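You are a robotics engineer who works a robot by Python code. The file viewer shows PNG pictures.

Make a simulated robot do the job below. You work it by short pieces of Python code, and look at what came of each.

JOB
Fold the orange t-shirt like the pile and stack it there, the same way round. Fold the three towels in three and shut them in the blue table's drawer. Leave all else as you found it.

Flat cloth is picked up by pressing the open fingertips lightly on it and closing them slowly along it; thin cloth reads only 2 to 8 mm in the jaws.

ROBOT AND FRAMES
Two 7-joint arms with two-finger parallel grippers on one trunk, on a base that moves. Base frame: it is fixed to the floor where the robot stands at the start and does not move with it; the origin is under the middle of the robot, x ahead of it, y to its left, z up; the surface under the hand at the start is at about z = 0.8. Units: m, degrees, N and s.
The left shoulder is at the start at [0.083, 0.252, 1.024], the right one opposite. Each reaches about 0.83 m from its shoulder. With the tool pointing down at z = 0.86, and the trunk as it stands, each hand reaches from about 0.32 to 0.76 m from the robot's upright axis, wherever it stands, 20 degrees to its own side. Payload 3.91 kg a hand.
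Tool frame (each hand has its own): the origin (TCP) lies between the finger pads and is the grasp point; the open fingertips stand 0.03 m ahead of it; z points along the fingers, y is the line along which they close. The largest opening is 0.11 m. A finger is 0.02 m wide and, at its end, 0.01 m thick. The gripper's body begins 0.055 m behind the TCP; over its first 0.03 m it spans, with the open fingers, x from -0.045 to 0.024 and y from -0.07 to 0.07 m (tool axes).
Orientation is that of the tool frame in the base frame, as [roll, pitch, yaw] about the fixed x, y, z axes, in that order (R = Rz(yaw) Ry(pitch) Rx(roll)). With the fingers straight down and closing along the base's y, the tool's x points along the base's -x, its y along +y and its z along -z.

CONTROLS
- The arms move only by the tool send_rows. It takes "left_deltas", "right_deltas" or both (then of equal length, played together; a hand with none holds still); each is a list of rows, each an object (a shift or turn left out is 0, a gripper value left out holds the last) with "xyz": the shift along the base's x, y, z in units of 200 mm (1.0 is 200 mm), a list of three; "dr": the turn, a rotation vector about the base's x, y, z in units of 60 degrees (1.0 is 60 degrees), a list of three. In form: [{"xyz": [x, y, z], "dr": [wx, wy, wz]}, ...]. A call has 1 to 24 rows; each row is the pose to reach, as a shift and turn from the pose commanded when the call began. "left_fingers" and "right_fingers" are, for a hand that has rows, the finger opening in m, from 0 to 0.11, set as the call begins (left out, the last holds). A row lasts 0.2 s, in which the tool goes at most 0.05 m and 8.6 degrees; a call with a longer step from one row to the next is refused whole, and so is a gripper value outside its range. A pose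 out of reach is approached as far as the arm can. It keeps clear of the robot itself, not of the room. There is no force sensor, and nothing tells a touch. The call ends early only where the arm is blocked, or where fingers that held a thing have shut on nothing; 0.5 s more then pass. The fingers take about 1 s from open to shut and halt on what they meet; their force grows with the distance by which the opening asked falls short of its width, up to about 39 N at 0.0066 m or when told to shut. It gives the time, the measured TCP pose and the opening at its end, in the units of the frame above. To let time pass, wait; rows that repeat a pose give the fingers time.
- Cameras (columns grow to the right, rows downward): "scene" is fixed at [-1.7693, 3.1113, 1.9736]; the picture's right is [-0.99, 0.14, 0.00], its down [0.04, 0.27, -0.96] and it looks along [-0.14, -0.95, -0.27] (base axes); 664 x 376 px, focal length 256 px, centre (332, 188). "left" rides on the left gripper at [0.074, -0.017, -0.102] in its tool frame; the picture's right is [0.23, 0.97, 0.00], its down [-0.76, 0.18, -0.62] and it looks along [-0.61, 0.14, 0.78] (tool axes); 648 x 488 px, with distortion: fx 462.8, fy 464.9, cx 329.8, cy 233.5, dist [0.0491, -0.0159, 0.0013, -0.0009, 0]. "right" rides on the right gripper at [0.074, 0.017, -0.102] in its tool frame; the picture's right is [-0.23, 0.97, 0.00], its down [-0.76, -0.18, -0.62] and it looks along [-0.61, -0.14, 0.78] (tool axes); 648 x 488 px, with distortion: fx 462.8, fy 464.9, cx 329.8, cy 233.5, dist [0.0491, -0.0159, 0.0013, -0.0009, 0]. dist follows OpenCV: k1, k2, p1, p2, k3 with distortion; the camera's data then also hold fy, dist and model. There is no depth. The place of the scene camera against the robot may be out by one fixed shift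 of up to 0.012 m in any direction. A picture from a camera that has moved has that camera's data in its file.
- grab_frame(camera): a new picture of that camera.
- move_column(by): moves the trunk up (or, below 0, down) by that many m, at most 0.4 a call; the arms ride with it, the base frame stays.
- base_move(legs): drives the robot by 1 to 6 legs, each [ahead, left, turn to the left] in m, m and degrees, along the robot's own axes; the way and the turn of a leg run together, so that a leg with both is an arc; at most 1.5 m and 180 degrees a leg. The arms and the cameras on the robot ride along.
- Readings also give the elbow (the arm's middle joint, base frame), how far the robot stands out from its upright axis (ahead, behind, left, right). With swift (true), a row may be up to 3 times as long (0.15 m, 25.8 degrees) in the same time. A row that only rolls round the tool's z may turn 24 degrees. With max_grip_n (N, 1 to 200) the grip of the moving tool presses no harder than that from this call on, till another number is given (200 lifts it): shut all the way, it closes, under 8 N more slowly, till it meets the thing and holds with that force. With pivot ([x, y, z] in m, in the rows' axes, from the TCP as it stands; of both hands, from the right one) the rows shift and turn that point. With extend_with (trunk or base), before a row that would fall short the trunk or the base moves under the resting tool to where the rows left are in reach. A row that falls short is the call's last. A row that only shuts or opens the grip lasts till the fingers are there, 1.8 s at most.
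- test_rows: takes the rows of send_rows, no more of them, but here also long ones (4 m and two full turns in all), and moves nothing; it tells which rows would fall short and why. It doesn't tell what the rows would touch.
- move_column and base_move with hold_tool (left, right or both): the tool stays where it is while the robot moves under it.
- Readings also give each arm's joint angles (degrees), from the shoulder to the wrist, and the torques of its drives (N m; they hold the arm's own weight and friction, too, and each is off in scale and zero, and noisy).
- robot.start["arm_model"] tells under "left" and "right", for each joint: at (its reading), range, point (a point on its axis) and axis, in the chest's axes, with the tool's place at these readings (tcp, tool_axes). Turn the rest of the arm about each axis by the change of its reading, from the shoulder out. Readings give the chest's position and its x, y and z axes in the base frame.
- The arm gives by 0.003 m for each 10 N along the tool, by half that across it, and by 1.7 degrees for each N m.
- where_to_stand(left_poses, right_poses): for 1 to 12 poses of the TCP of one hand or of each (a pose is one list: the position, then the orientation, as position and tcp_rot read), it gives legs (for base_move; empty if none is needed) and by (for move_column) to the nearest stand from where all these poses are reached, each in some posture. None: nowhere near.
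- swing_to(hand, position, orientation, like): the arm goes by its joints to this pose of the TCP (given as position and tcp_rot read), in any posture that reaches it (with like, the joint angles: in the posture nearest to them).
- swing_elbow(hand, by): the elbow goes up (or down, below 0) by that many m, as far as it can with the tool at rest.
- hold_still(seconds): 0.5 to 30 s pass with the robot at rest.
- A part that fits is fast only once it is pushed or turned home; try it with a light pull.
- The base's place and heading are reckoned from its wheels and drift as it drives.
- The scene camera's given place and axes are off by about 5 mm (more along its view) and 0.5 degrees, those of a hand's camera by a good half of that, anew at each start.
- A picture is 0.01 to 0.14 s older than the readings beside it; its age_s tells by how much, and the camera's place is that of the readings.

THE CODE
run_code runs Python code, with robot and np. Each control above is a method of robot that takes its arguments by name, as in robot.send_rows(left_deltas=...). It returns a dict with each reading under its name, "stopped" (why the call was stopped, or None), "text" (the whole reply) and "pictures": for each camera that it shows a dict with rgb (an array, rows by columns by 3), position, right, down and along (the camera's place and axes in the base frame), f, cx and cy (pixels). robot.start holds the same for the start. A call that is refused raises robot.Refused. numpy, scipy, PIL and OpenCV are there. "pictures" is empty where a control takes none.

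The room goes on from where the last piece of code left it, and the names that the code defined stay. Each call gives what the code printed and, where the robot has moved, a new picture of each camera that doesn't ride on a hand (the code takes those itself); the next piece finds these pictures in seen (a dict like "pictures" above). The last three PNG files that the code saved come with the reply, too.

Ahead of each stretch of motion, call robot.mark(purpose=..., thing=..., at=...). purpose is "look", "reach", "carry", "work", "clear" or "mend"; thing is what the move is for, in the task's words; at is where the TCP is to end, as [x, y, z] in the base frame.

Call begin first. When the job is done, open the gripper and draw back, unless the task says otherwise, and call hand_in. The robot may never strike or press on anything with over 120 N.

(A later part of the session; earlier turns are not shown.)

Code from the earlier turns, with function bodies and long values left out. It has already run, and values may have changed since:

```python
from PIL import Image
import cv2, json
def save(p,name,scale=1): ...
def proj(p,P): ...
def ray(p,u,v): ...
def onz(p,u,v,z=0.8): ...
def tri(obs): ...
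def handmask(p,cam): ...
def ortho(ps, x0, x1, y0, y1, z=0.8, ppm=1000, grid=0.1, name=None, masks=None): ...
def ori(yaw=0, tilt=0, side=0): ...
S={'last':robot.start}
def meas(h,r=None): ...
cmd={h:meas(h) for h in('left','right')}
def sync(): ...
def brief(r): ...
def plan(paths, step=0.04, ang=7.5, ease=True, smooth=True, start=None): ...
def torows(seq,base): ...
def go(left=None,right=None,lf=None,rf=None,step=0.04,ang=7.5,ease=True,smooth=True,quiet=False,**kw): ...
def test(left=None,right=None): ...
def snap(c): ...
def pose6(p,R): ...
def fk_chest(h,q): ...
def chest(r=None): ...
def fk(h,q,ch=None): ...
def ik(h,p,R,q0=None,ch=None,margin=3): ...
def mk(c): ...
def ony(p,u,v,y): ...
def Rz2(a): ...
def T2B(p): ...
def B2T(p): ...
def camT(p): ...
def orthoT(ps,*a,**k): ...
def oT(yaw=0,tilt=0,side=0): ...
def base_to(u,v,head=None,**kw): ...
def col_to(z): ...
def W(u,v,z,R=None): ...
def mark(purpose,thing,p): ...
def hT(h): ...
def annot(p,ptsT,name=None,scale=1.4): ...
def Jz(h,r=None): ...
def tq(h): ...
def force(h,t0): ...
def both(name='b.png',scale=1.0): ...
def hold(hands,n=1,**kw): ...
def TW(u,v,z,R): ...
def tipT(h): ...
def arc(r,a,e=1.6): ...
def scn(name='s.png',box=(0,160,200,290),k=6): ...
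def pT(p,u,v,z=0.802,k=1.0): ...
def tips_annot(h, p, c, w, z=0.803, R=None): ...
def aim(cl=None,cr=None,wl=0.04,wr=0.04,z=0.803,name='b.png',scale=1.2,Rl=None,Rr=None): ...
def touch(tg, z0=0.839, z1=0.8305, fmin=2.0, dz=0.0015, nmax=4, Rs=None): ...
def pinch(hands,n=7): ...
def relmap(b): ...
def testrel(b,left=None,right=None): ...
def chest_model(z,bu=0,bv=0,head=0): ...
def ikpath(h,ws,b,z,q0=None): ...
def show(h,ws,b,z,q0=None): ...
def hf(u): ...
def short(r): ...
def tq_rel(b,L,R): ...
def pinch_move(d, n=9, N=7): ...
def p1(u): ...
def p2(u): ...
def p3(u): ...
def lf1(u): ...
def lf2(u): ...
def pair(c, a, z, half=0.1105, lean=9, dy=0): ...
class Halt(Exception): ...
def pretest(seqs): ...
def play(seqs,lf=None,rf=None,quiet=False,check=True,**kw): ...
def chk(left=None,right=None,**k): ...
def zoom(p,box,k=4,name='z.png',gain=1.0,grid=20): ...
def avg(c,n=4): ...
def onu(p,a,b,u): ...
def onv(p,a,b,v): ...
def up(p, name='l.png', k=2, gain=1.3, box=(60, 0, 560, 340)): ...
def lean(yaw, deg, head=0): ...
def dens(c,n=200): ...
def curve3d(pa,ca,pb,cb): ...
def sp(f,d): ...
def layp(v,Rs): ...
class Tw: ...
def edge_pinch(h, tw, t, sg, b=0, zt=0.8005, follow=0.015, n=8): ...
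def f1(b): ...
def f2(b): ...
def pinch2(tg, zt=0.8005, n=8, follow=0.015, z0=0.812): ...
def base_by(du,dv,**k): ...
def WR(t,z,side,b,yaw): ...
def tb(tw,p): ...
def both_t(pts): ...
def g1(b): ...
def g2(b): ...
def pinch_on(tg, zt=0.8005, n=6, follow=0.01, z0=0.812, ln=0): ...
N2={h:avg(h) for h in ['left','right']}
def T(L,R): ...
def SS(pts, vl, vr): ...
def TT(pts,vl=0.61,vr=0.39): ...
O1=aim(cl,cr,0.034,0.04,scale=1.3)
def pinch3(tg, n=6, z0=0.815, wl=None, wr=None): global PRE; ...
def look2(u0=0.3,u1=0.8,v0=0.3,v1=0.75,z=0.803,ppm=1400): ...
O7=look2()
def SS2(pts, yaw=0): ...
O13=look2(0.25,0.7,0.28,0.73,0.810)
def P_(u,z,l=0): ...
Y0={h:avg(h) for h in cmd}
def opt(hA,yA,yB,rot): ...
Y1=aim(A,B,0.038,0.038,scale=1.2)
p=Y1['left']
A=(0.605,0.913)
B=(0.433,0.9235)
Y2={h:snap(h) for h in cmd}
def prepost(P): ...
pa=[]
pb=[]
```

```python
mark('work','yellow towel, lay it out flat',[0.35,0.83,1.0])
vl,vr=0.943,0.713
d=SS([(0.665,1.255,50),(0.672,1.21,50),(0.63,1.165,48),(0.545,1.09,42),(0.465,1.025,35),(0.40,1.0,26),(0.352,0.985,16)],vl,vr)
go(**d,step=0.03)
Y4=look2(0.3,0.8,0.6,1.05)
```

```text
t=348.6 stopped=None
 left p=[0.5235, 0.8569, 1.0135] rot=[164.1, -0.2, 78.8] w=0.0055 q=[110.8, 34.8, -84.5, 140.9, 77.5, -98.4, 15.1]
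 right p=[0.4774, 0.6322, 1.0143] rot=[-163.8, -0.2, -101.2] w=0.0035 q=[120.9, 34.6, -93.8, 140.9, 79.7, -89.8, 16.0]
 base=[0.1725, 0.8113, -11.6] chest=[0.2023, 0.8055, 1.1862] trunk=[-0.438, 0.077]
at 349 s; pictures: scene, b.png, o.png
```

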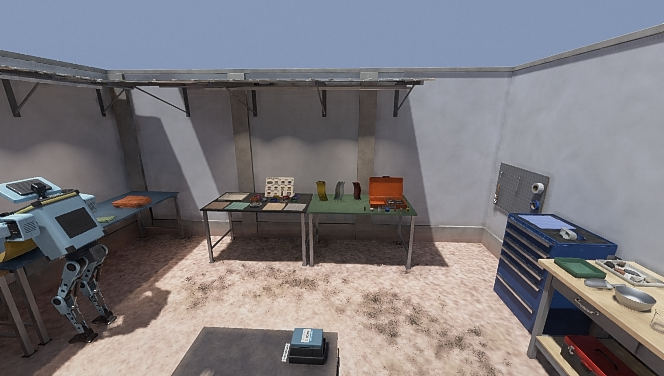

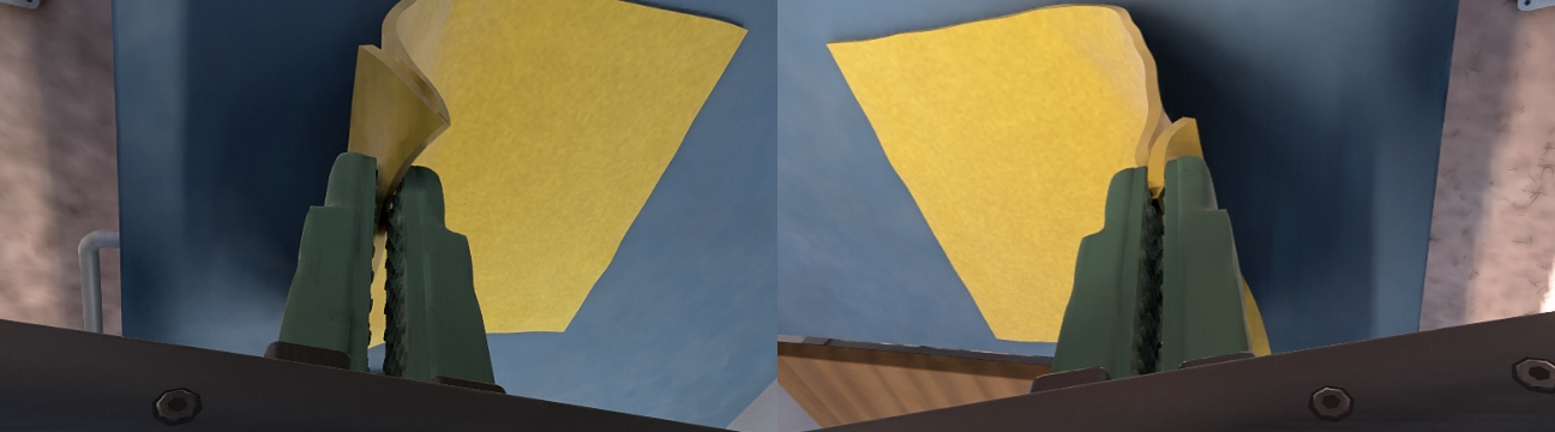

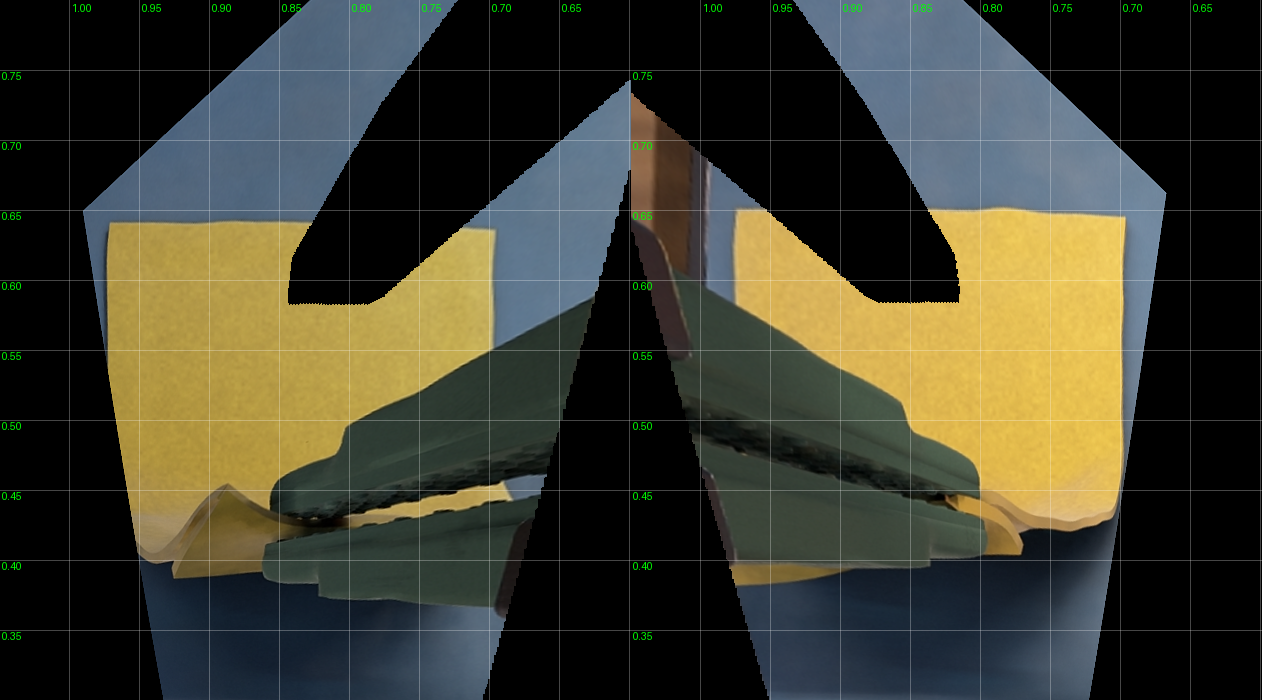

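```python
mark('work','yellow towel, first fold',[0.46,0.83,0.855])
def Q_(u,z,l=0,du=-0.004): return ((u,0.944),(u+du,0.712),z,l)
d=SS2([Q_(0.355,0.935,4),Q_(0.38,0.893,-12),Q_(0.415,0.86,-27),Q_(0.443,0.833,-36)],yaw=-1)
go(**d,step=0.025)
Y5=look2(0.22,0.67,0.6,1.05,0.808)
```

```text
t=351.5 stopped=None
 left p=[0.6381, 0.8351, 0.8572] rot=[-144.2, 0.1, 77.5] w=0.0038 q=[94.0, 19.8, -89.2, 70.9, 103.2, -101.8, -38.1]
 right p=[0.5886, 0.609, 0.857] rot=[144.0, 0.1, -102.3] w=0.0038 q=[98.7, 19.7, -97.6, 71.4, 110.1, -96.4, -38.0]
 base=[0.1725, 0.8113, -11.6] chest=[0.2026, 0.8054, 1.1857] trunk=[-0.438, 0.077]
at 352 s; pictures: scene, b.png, o.png
```

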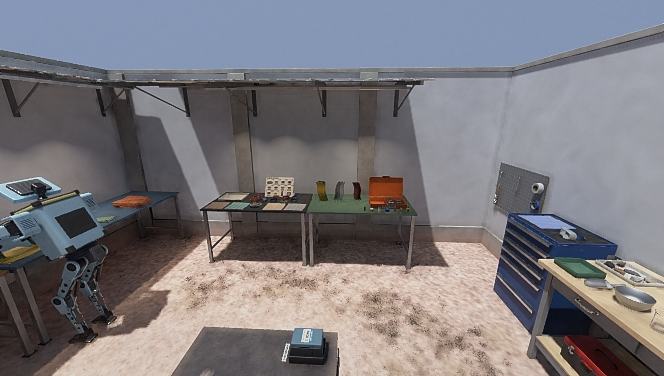

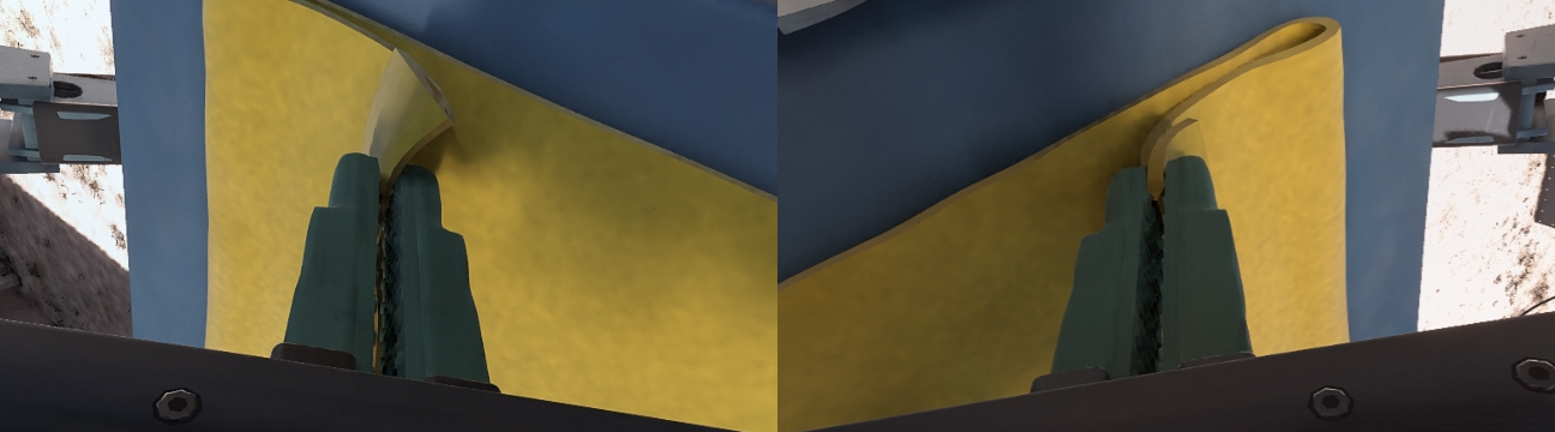

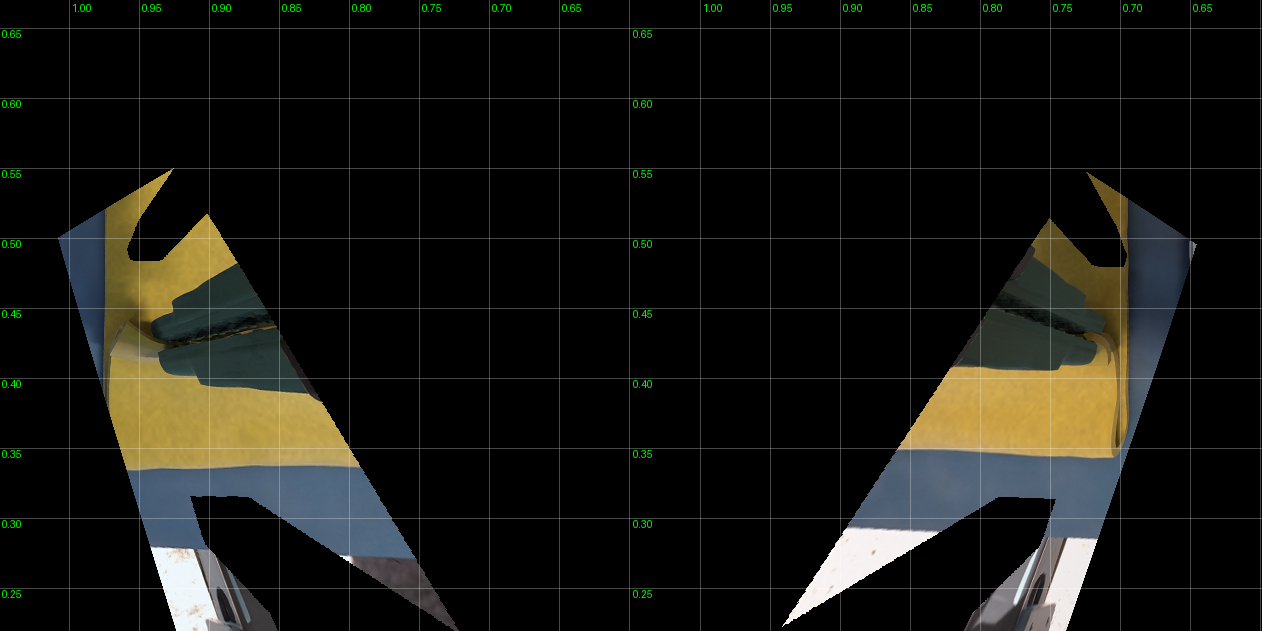

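```python
mark('clear','yellow towel, let go and smooth the first flap',[0.56,0.83,0.95])
def Q_(u,z,l=0,du=-0.006,vl=0.944,vr=0.714): return ((u,vl),(u+du,vr),z,l)
d=SS2([Q_(0.446,0.831,-35)],yaw=-1); go(**d,lf=0.05,rf=0.05,quiet=True)
d=SS2([Q_(0.444,0.826,-20),Q_(0.444,0.819,-7),Q_(0.465,0.8155,0),Q_(0.50,0.817,0),Q_(0.53,0.835,0),Q_(0.55,0.89,0,vl=0.946,vr=0.718),Q_(0.555,0.925,0,vl=0.947,vr=0.722)],yaw=-1)
go(**d,step=0.025)
Y6=look2(0.3,0.75,0.6,1.05,0.805)
```

```text
t=355.5 stopped=None
 left p=[0.7313, 0.8191, 0.9555] rot=[-179.9, -0.1, 77.5] w=0.0502 q=[107.7, 25.5, -88.2, 84.5, 85.7, -89.4, -31.9]
 right p=[0.681, 0.6006, 0.955] rot=[-179.8, 0.0, -102.4] w=0.0499 q=[113.2, 23.3, -96.6, 84.7, 91.0, -83.7, -28.0]
 base=[0.1725, 0.8113, -11.6] chest=[0.2028, 0.8052, 1.1849] trunk=[-0.438, 0.077]
at 355 s; pictures: scene, b.png, o.png
```

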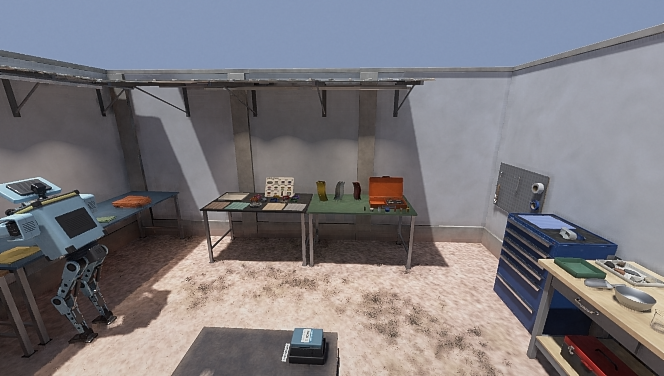

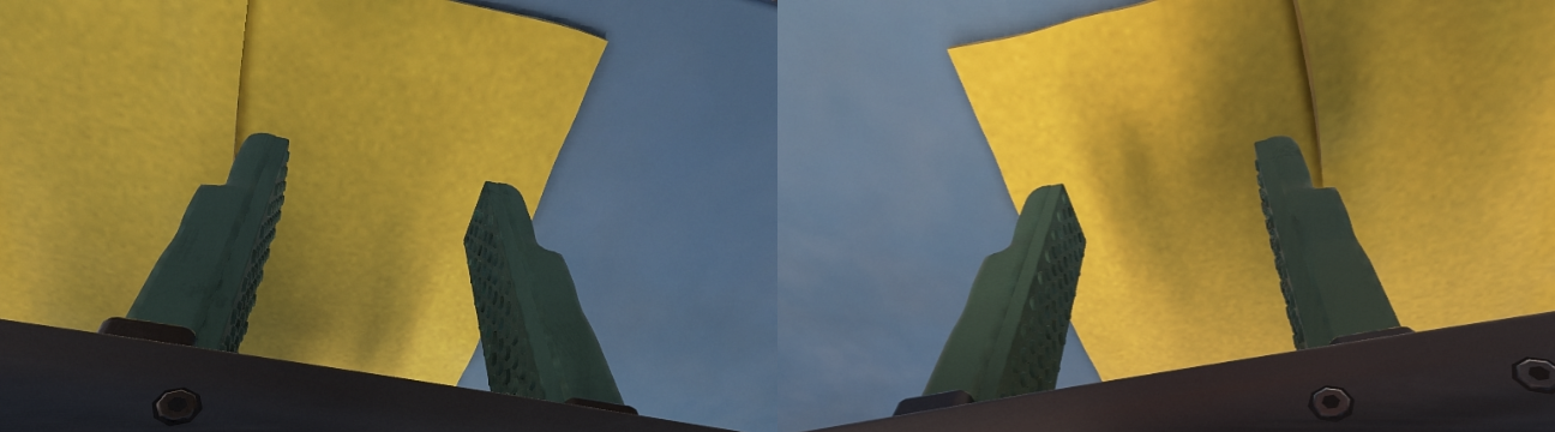

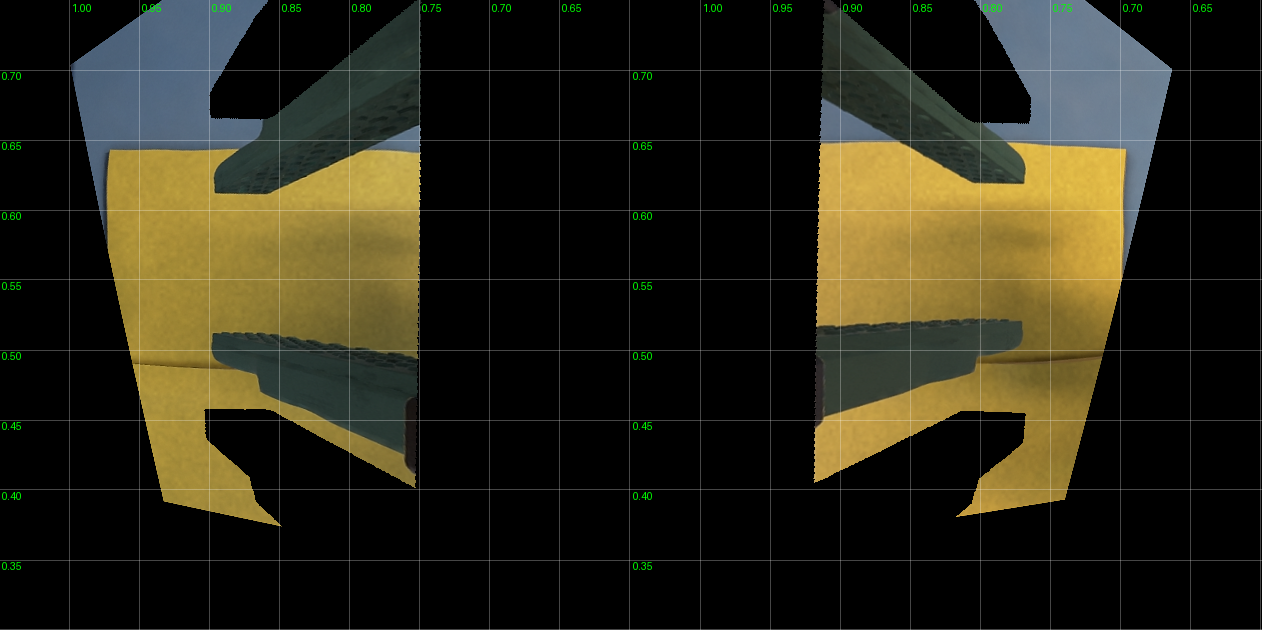

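```python
mark('reach','yellow towel, far corners',[0.618,0.835,0.83])
cl=(0.619,0.947); cr=(0.617,0.722)
d=SS2([((0.605,0.947),(0.602,0.722),0.88,0),(cl,cr,0.825,0),(cl,cr,0.81,0)],yaw=-1)
go(**d,lf=0.038,rf=0.038,step=0.03,quiet=True)
ok=pinch3({'left':(cl,-91,1,0.800,0.008,0,0),'right':(cr,89,-1,0.8003,0.008,0,0)},z0=0.808)
def Q_(u,z,l=0,du=0,vl=0.947,vr=0.724): return ((u,vl),(u+du,vr),z,l)
if ok:
    mark('work','yellow towel, second fold',[0.395,0.835,0.86])
    d=SS2([Q_(0.597,0.84,0),Q_(0.555,0.877,3),Q_(0.503,0.888,14),Q_(0.45,0.868,28),Q_(0.413,0.836,36)],yaw=-1)
    go(**d,step=0.025)
Y7=look2(0.25,0.7,0.6,1.05,0.808)
```

```text
left lag 0.0014 (array([-2. ,  1.1,  3.9]), 2.6)
right lag 0.0019 (array([2.3, 0.6, 0.8]), 2.2)
w [0.0049, 0.0055]
t=363.5 stopped=None
 left p=[0.5749, 0.8516, 0.8599] rot=[144.1, -0.2, 77.7] w=0.0038 q=[93.2, 35.2, -107.3, 133.6, 23.8, -90.5, 15.1]
 right p=[0.5313, 0.6334, 0.8602] rot=[-144.1, 0.2, -102.5] w=0.0049 q=[102.5, 27.9, -116.0, 131.5, 28.8, -88.3, 25.9]
 base=[0.1725, 0.8114, -11.6] chest=[0.2023, 0.8054, 1.1863] trunk=[-0.438, 0.077]
at 363 s; pictures: scene, b.png, o.png
```

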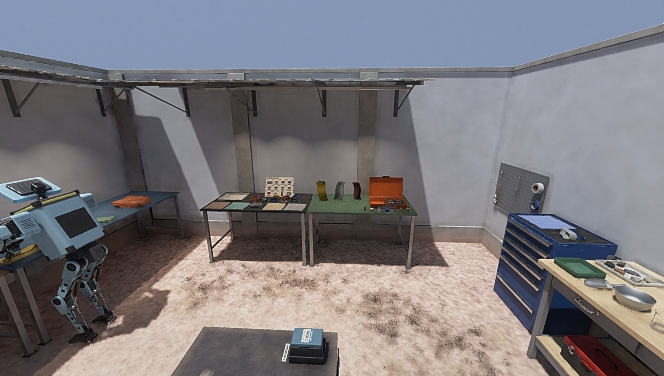

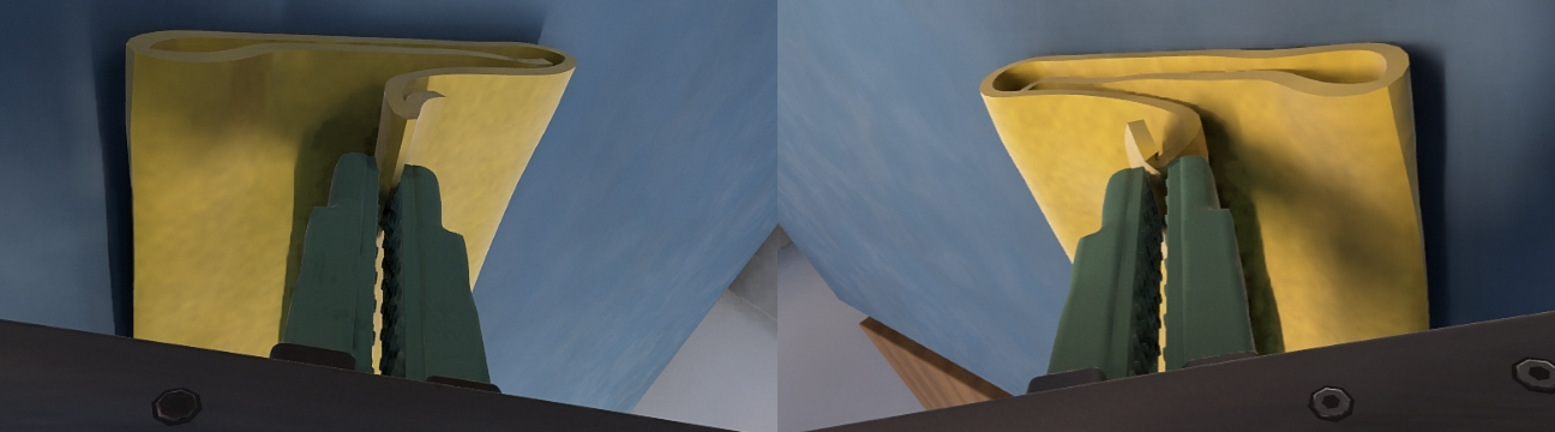

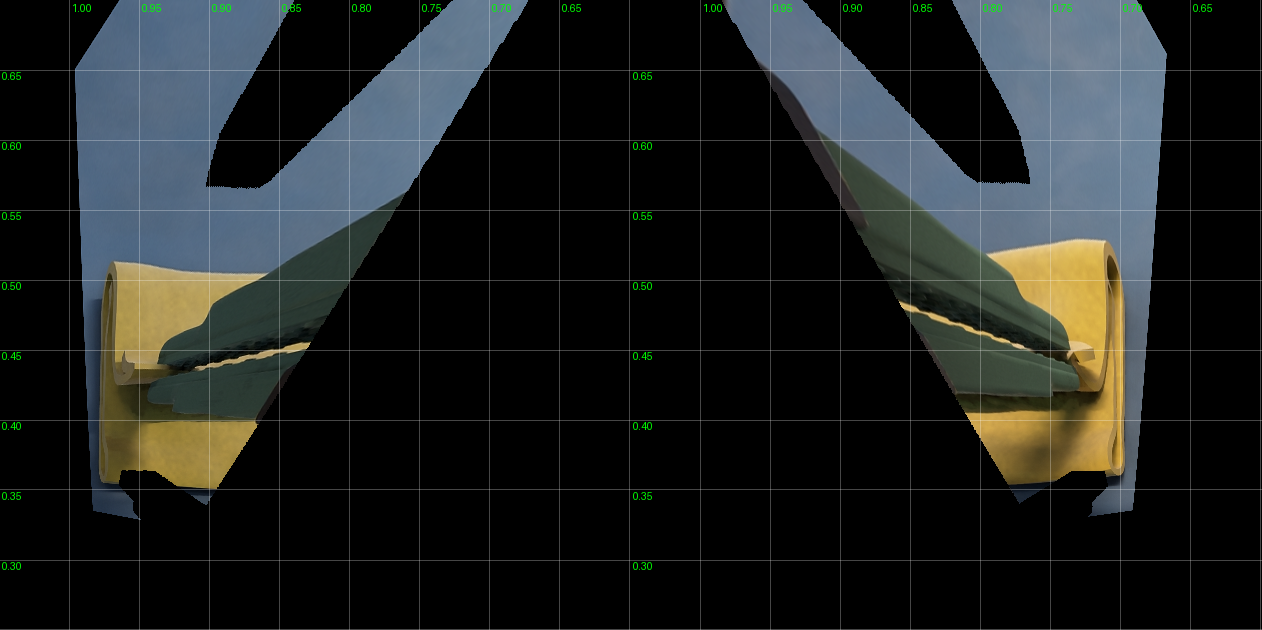

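```python
d=SS2([Q_(0.409,0.836,35)],yaw=-1); go(**d,quiet=True)
mark('clear','yellow towel, let go and smooth the second flap',[0.36,0.83,1.05])
hold(['left','right'],1,lf=0.05,rf=0.05,quiet=True)
d=SS2([Q_(0.411,0.831,20),Q_(0.412,0.825,4),Q_(0.395,0.8225,-6),Q_(0.365,0.825,-7),Q_(0.338,0.831,-6),Q_(0.328,0.855,-3),Q_(0.335,0.93,0,vl=0.96,vr=0.715),Q_(0.36,1.04,0,vl=1.0,vr=0.69)],yaw=-1)
go(**d,step=0.028)
Y8=look2(0.15,0.6,0.55,1.05,0.81,1250)
```

```text
t=368.7 stopped=None
 left p=[0.5506, 0.9102, 1.0701] rot=[-179.9, 0.0, 77.8] w=0.0505 q=[117.8, 46.4, -79.0, 130.7, 102.7, -98.8, -4.9]
 right p=[0.4889, 0.6072, 1.0705] rot=[179.9, -0.1, -102.4] w=0.0499 q=[126.9, 39.8, -89.1, 128.2, 105.1, -91.2, -0.7]
 base=[0.1725, 0.8113, -11.6] chest=[0.2025, 0.8055, 1.1855] trunk=[-0.438, 0.077]
at 369 s; pictures: scene, b.png, o.png
```

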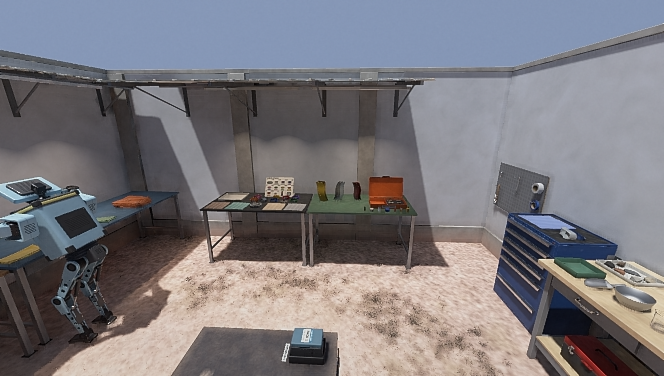

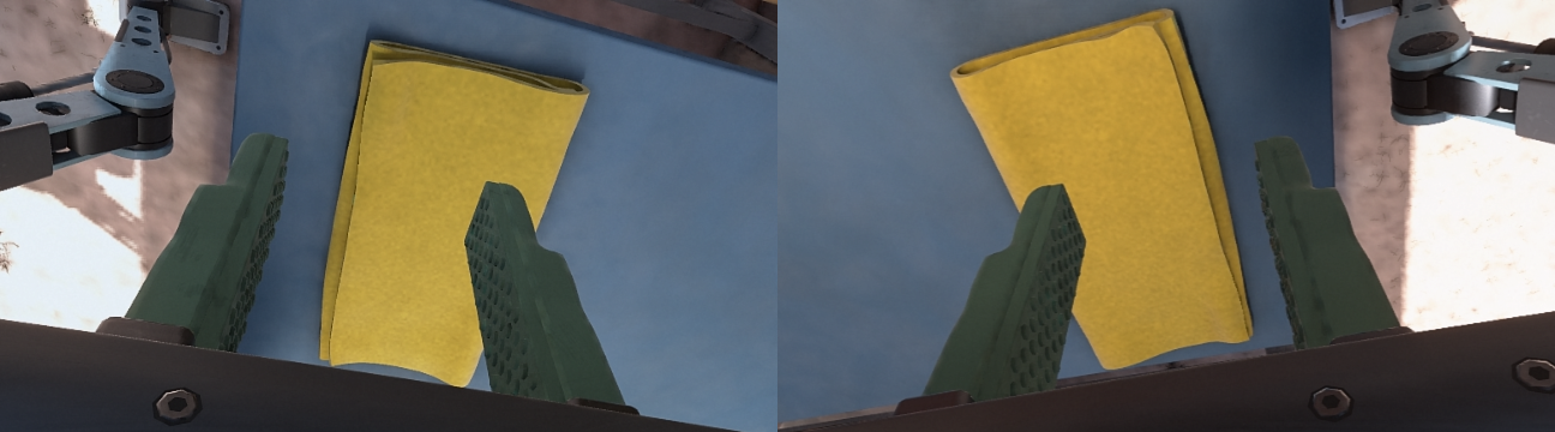

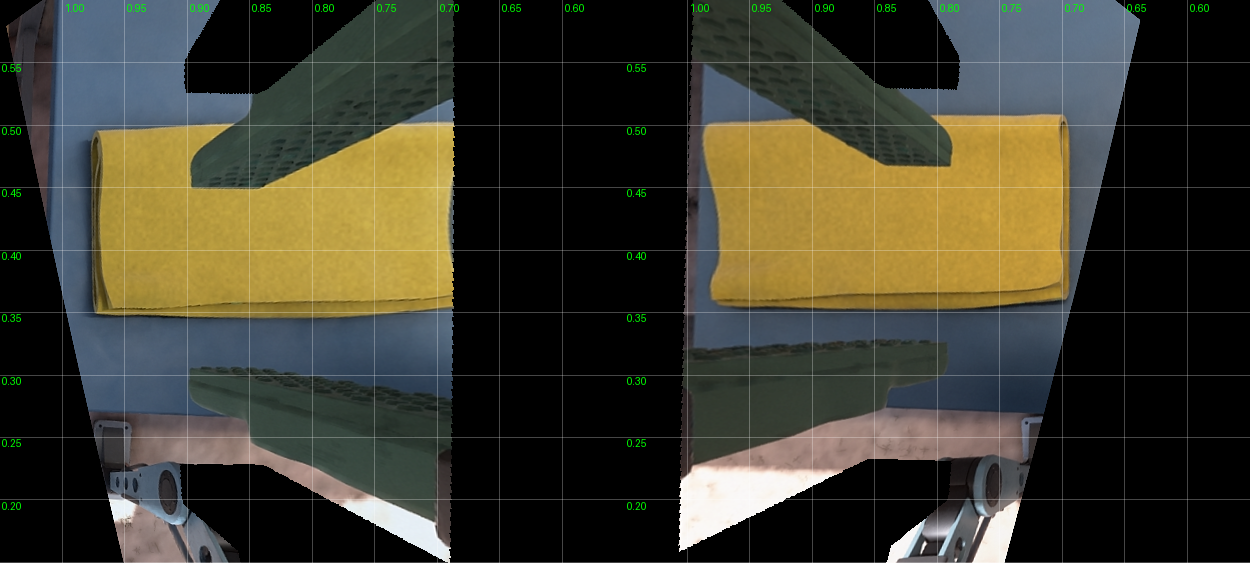

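```python
def crop(p,box,k=5,gain=1.2):
    return zoom(p,box,k=k,name='tmp.png',gain=gain,grid=10)
ims=[crop(O7['right'],(530,110,610,290),4),crop(O7['left'],(20,0,100,180),4),crop(O13['right'],(520,90,600,270),4),crop(O13['left'],(70,0,150,180),4)]
Image.fromarray(np.hstack([np.array(i) for i in ims])).save('h1.png')
ims=[crop(O1['left'],(160,0,260,200),4),crop(Y4['left'],(40,150,140,350),4),crop(N2['right'],(510,0,610,200),4)]
Image.fromarray(np.hstack([np.array(i) for i in ims])).save('h2.png')
scn(box=(0,170,140,350),k=6)
```

```text
at 369 s; pictures: tmp.png, h2.png, s.png
```

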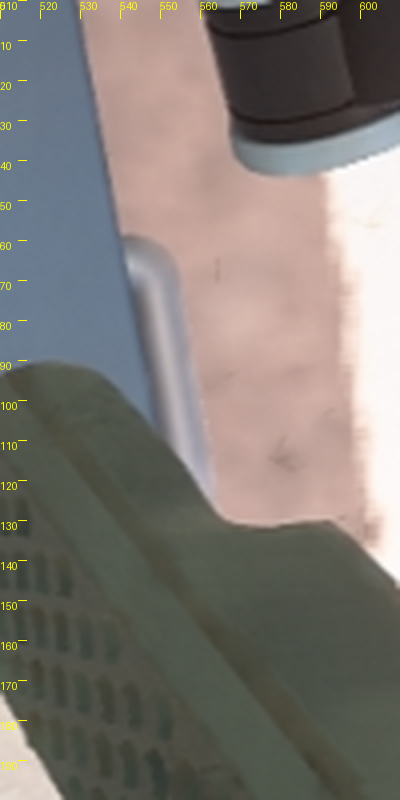

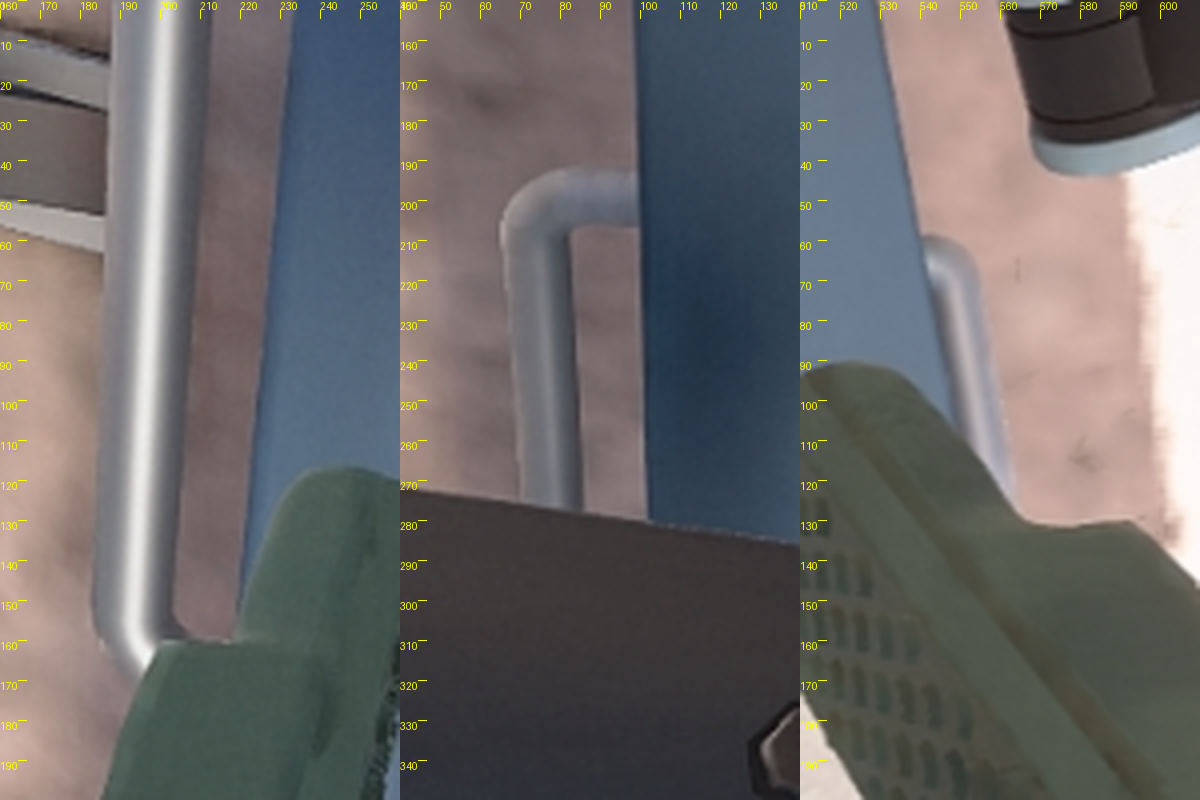

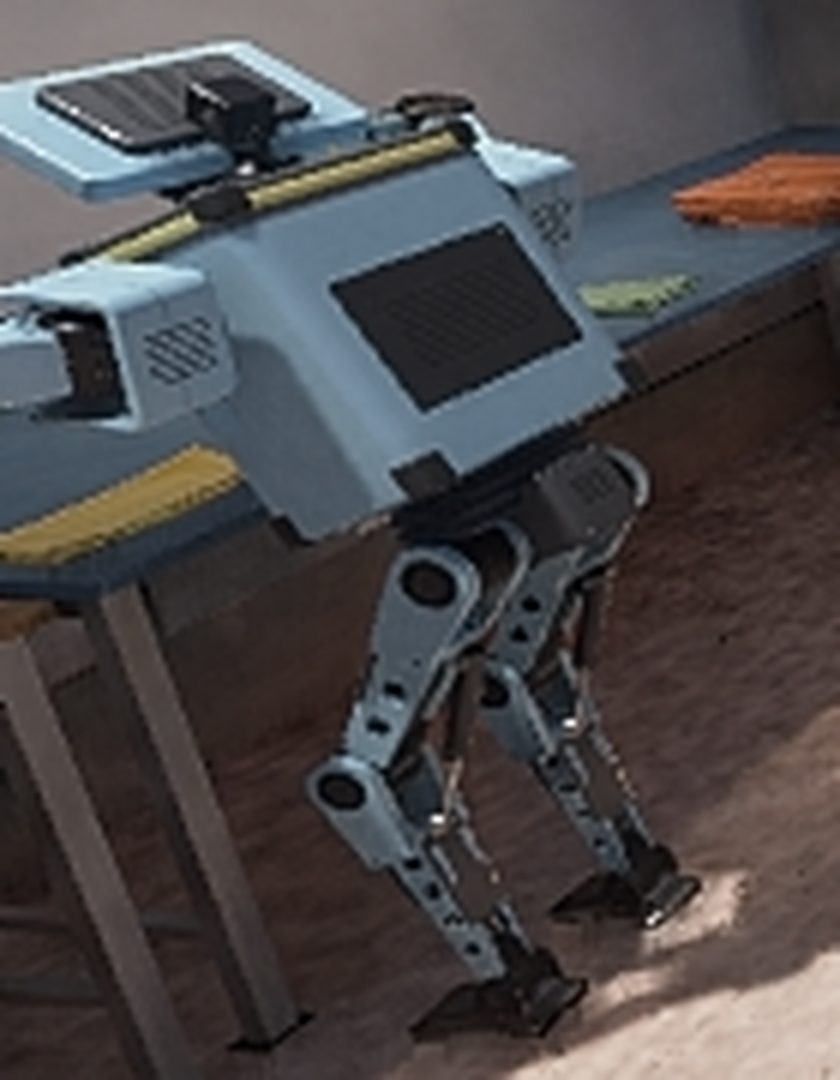

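```python
ims=[crop(O7['right'],(530,110,610,290),4),crop(O7['left'],(20,0,100,180),4),crop(O13['right'],(520,90,600,270),4),crop(O13['left'],(70,0,150,180),4)]
Image.fromarray(np.hstack([np.array(i) for i in ims])).save('h1.png')
X,e=tri([(O1['left'],194,157),(N2['right'],548,66),(O7['right'],577,140),(O13['right'],554,114)]); print(B2T(X).round(3),e)
X,e=tri([(O13['left'],105,53),(O7['right'],562,268),(O13['right'],551,228)]); print(B2T(X).round(3),e)
for z in (0.72,0.74,0.76): print(z,pT(Y4['left'],74,200,z=z),pT(Y4['left'],78,275,z=z),pT(O1['left'],200,0,z=z),pT(O1['left'],194,150,z=z))
print(pT(Y4['left'],99,190,z=0.8),pT(Y4['left'],102,278,z=0.8),pT(Y4['left'],94,0,z=0.8),pT(O1['left'],233,0,z=0.8),pT(O1['left'],222,120,z=0.8))
```

```text
[0.23  0.572 0.71 ] [array([8.4, 0.5]), array([ 2. , -0.2]), array([2.5, 0.5]), array([ 2.1, -1.2])]
[0.258 0.613 0.829] [array([-0.3, -1.4]), array([-12.1,   3.8]), array([ 9.2, -5.6])]
0.72 [0.232 0.728 0.72 ] [0.227 0.632 0.72 ] [0.229 0.679 0.72 ] [0.226 0.583 0.72 ]
0.74 [0.235 0.743 0.74 ] [0.231 0.652 0.74 ] [0.233 0.684 0.74 ] [0.231 0.595 0.74 ]
0.76 [0.239 0.758 0.76 ] [0.235 0.672 0.76 ] [0.237 0.689 0.76 ] [0.235 0.607 0.76 ]
[0.262 0.797 0.8  ] [0.259 0.707 0.8  ] [0.268 0.927 0.8  ] [0.258 0.702 0.8  ] [0.256 0.649 0.8  ]
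at 369 s; pictures: tmp.png, h1.png
```

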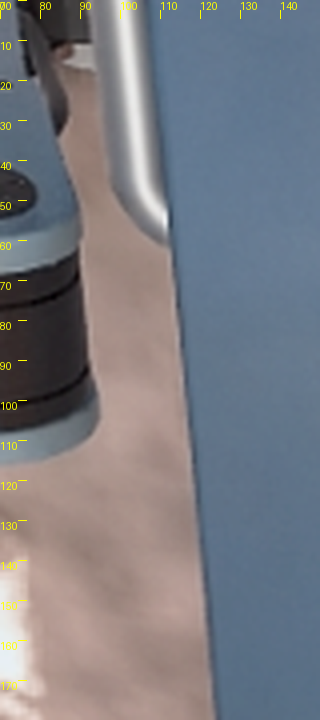

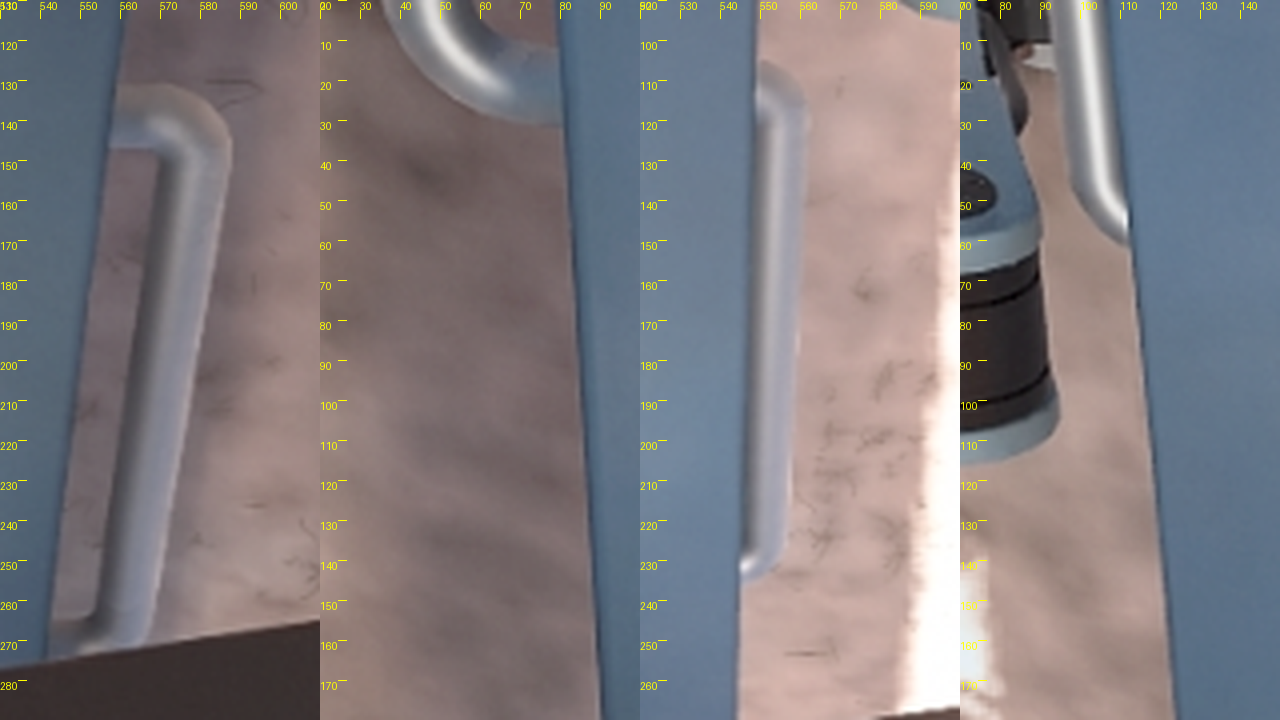

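```python
old={k:T2B(v) for k,v in dict(hd=[0.231,0.648,0.712],edge=[0.259,0.707,0.8],yl=[0.352,0.975,0.8],yr=[0.357,0.697,0.8],gl=[0.358,0.65,0.8],gr=[0.356,0.368,0.8],green=[0.44,0.075,0.8]).items()}
TH=-13.6
for k,v in old.items(): print(k,B2T(v).round(3))
print(B2T([*S['last']['robot x, y, heading'][:2],0]).round(3),hT('left'),hT('right'))
```

```text
hd [0.206 0.656 0.712]
edge [0.232 0.716 0.8  ]
yl [0.314 0.988 0.8  ]
yr [0.33 0.71 0.8 ]
gl [0.333 0.663 0.8  ]
gr [0.342 0.381 0.8  ]
green [0.437 0.092 0.8  ]
[-0.023  0.829  0.   ] [0.3211 1.0141 1.0701] [0.3324 0.7051 1.0705]
at 369 s; pictures: none, as the robot has not moved
```

```python
Hd=np.array([0.206,0.656,0.712])
def HW(du,l,back=0.008,dz=0,yaw=90,v=None):
    R=lean(yaw,l); p=T2B(Hd+[du,0 if v is None else v-Hd[1],dz])-back*R.as_matrix()[:,2]; return (p,R)
def rel_now(b,u,v,z,R): return W(u+b[0],v+b[1],z,R)
for b in [(-0.36,0.85,0),(-0.42,0.85,0),(-0.30,0.85,0)]:
  for l in (55,70):
    Rw=[TW(b[0]+0.40,0.70,1.0,lean(90,20)),HW(0,l,0.08),HW(0,l),HW(-0.1,l),HW(-0.2,l),HW(-0.30,l)]
    print(l,end=' '); tq_rel(b,None,Rw)
for b in [(-0.30,0.85,0),(-0.27,0.85,0)]:
    pts=[(b[0]+0.4,0.98,0),(0.34,0.88,0),(0.34,0.80,0),(0.33,0.98,20),(0.2,0.9,30),(0.12,0.78,20),(0.05,0.70,10)]
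    d=SS(pts,0.955,0.74); tq_rel(b,d['left'],d['right'])
```

```text
55 (-0.36, 0.85, 0) every row is in reach
70 (-0.36, 0.85, 0) every row is in reach
55 (-0.42, 0.85, 0) every row is in reach
70 (-0.42, 0.85, 0) every row is in reach
55 (-0.3, 0.85, 0) every row is in reach
70 (-0.3, 0.85, 0) every row is in reach
(-0.3, 0.85, 0) every row is in reach
(-0.27, 0.85, 0) every row is in reach
at 369 s; pictures: scene
```

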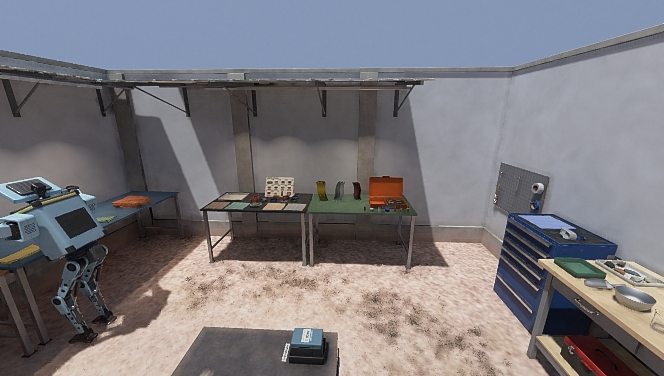

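```python
mark('reach',"blue table's drawer handle",Hd)
base_to(-0.30,0.85)
Z0={h:avg(h,2) for h in cmd}
go(right=[TW(0.10,0.68,0.92,lean(90,32)),HW(0,60,0.10)],rf=0.05,step=0.045)
Z1={h:avg(h,2) for h in cmd}
def draw_pts(p,pts,col=(0,255,0)):
    im=p['rgb'].copy(); cv2.polylines(im,[proj(p,T2B(np.array(pts))).round().astype(np.int32)],False,col,1); return im
bar=[Hd+[0.04,-0.076,0],Hd+[0,-0.076,0],Hd+[0,0.076,0],Hd+[0.04,0.076,0]]
Image.fromarray(np.vstack([np.hstack([draw_pts(Z0[h],bar)[:380] for h in cmd]),np.hstack([draw_pts(Z1[h],bar)[:380] for h in cmd])])).save('b.png')
```

```text
base T [-0.303  0.858  0.   ] -13.9 None
t=374.2 stopped=None
 left p=[0.2885, 0.9899, 1.0698] rot=[-179.9, 0.0, 75.8] w=0.0505 q=[117.8, 46.3, -79.0, 130.7, 102.6, -98.8, -4.8]
 right p=[0.2716, 0.6093, 0.7619] rot=[-120.0, -0.1, -103.6] w=0.0499 q=[84.5, 40.8, -125.7, 116.9, -20.9, -81.3, 31.3]
 base=[-0.0928, 0.9052, -13.9] chest=[-0.0627, 0.8973, 1.1853] trunk=[-0.437, 0.077]
at 374 s; pictures: scene, b.png
```

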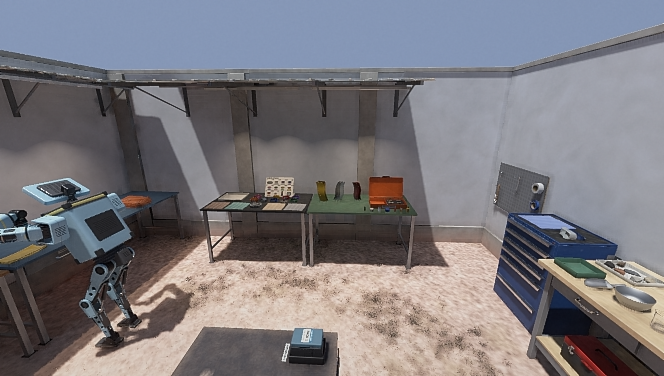

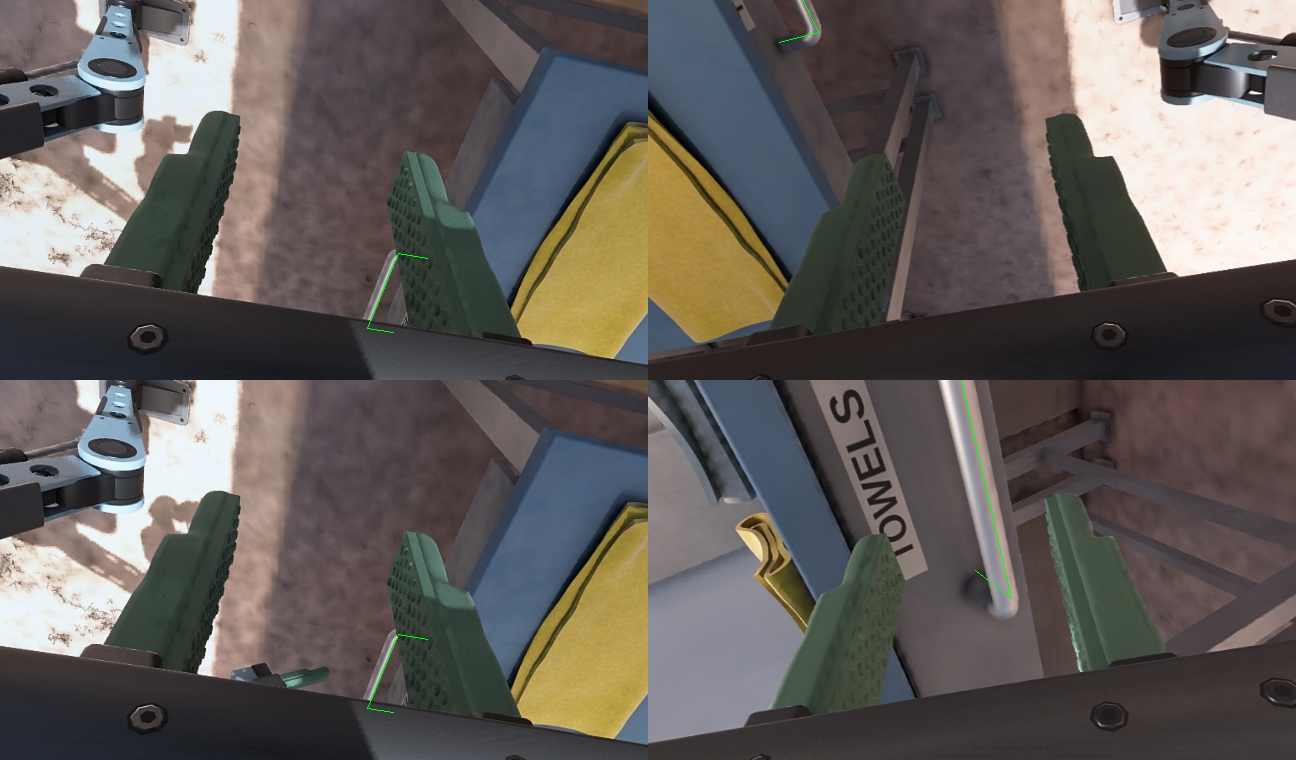

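```python
a=crop(Z0['right'],(100,0,200,100),6); b=crop(Z1['right'],(290,150,390,250),6)
Image.fromarray(np.hstack([np.array(a),np.array(b)])).save('h1.png')
X,e=tri([(Z0['right'],165,36),(Z1['right'],357,226),(Z0['left'],395,253)]); print(B2T(X).round(4),e)
X,e=tri([(Z0['right'],165,36),(Z1['right'],357,226)]); print(B2T(X).round(4),e)
X,e=tri([(Z0['right'],131,46),(Z1['right'],328,209)]); print(B2T(X).round(4),e)
pz=camT(Z1['right'])
for u in (0.245,0.255): print([onu(pz,*q,u) for q in [(340,0),(393,290),(134,0),(270,315)]])
```

```text
[0.2055 0.734  0.7167] [array([ 5.4, -0.9]), array([-0. , -0.8]), array([3.3, 1.7])]
[0.2096 0.7352 0.7158] [array([2.2, 1.3]), array([-2.2, -3. ])]
[0.2424 0.7373 0.718 ] [array([4.4, 2.6]), array([-4. , -5.5])]
[array([0.245, 0.635, 0.679]), array([0.245, 0.841, 0.683]), array([0.245, 0.607, 0.771]), array([0.245, 0.798, 0.775])]
[array([0.255, 0.638, 0.674]), array([0.255, 0.852, 0.677]), array([0.255, 0.609, 0.77 ]), array([0.255, 0.807, 0.774])]
at 374 s; pictures: tmp.png, h1.png
```

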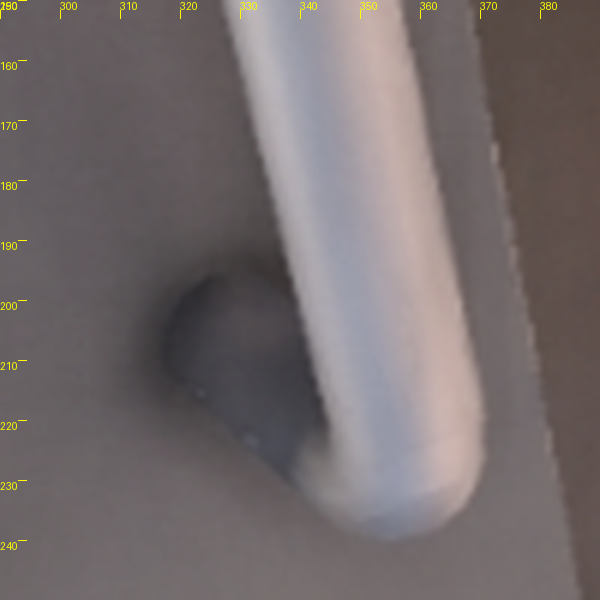

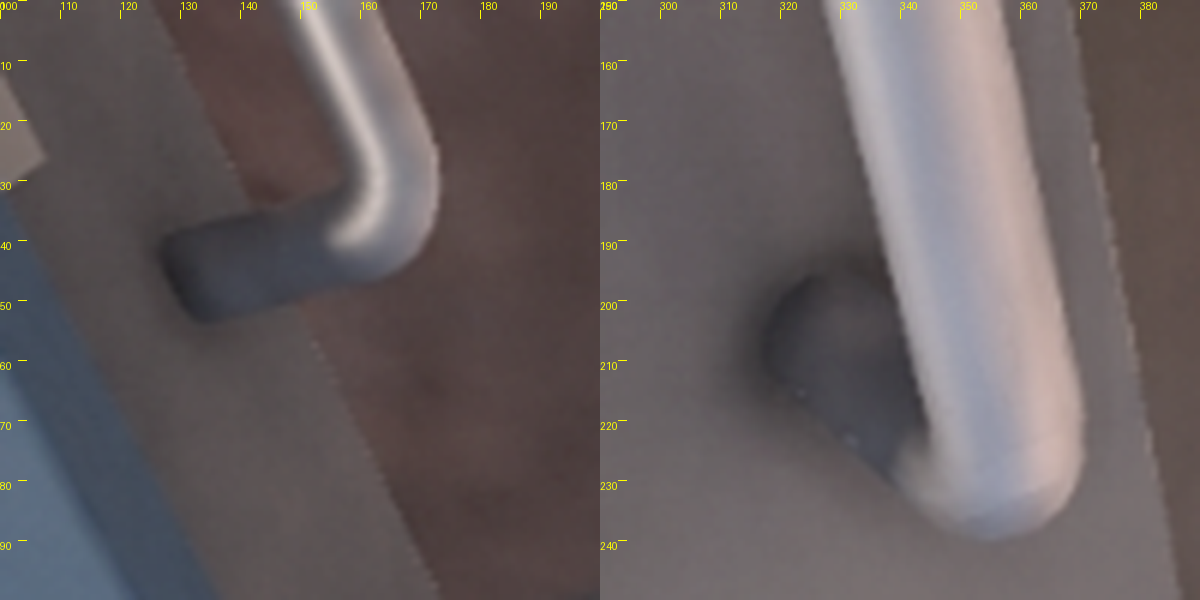

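```python
Hd=np.array([0.207,0.659,0.716])
mark('reach',"blue table's drawer handle",Hd)
go(right=[HW(0,65,0.05),HW(0,66,0.013)],rf=0.038,step=0.03,quiet=True)
Z2=snap('right')
t0=tq('right')
hold(['right'],1,rf=0,max_grip_n=200); print(force('right',t0))
Z3=snap('right')
Image.fromarray(np.hstack([Z2['rgb'][:380],Z3['rgb'][:380]])).save('b.png')
```

```text
t=376.9 stopped=None
 left p=[0.2887, 0.9897, 1.0701] rot=[-179.9, -0.1, 75.8] w=0.0505 q=[117.8, 46.3, -79.0, 130.7, 102.7, -98.8, -4.8]
 right p=[0.3429, 0.5954, 0.7173] rot=[-114.7, 0.2, -103.5] w=0.0136 q=[81.7, 33.5, -123.5, 96.2, -24.4, -72.0, 38.1]
 base=[-0.0929, 0.9052, -13.9] chest=[-0.0625, 0.8972, 1.1854] trunk=[-0.437, 0.077]
(array([ -1.8,   1.9, -12.3]), -14.0)
at 377 s; pictures: scene, b.png
```

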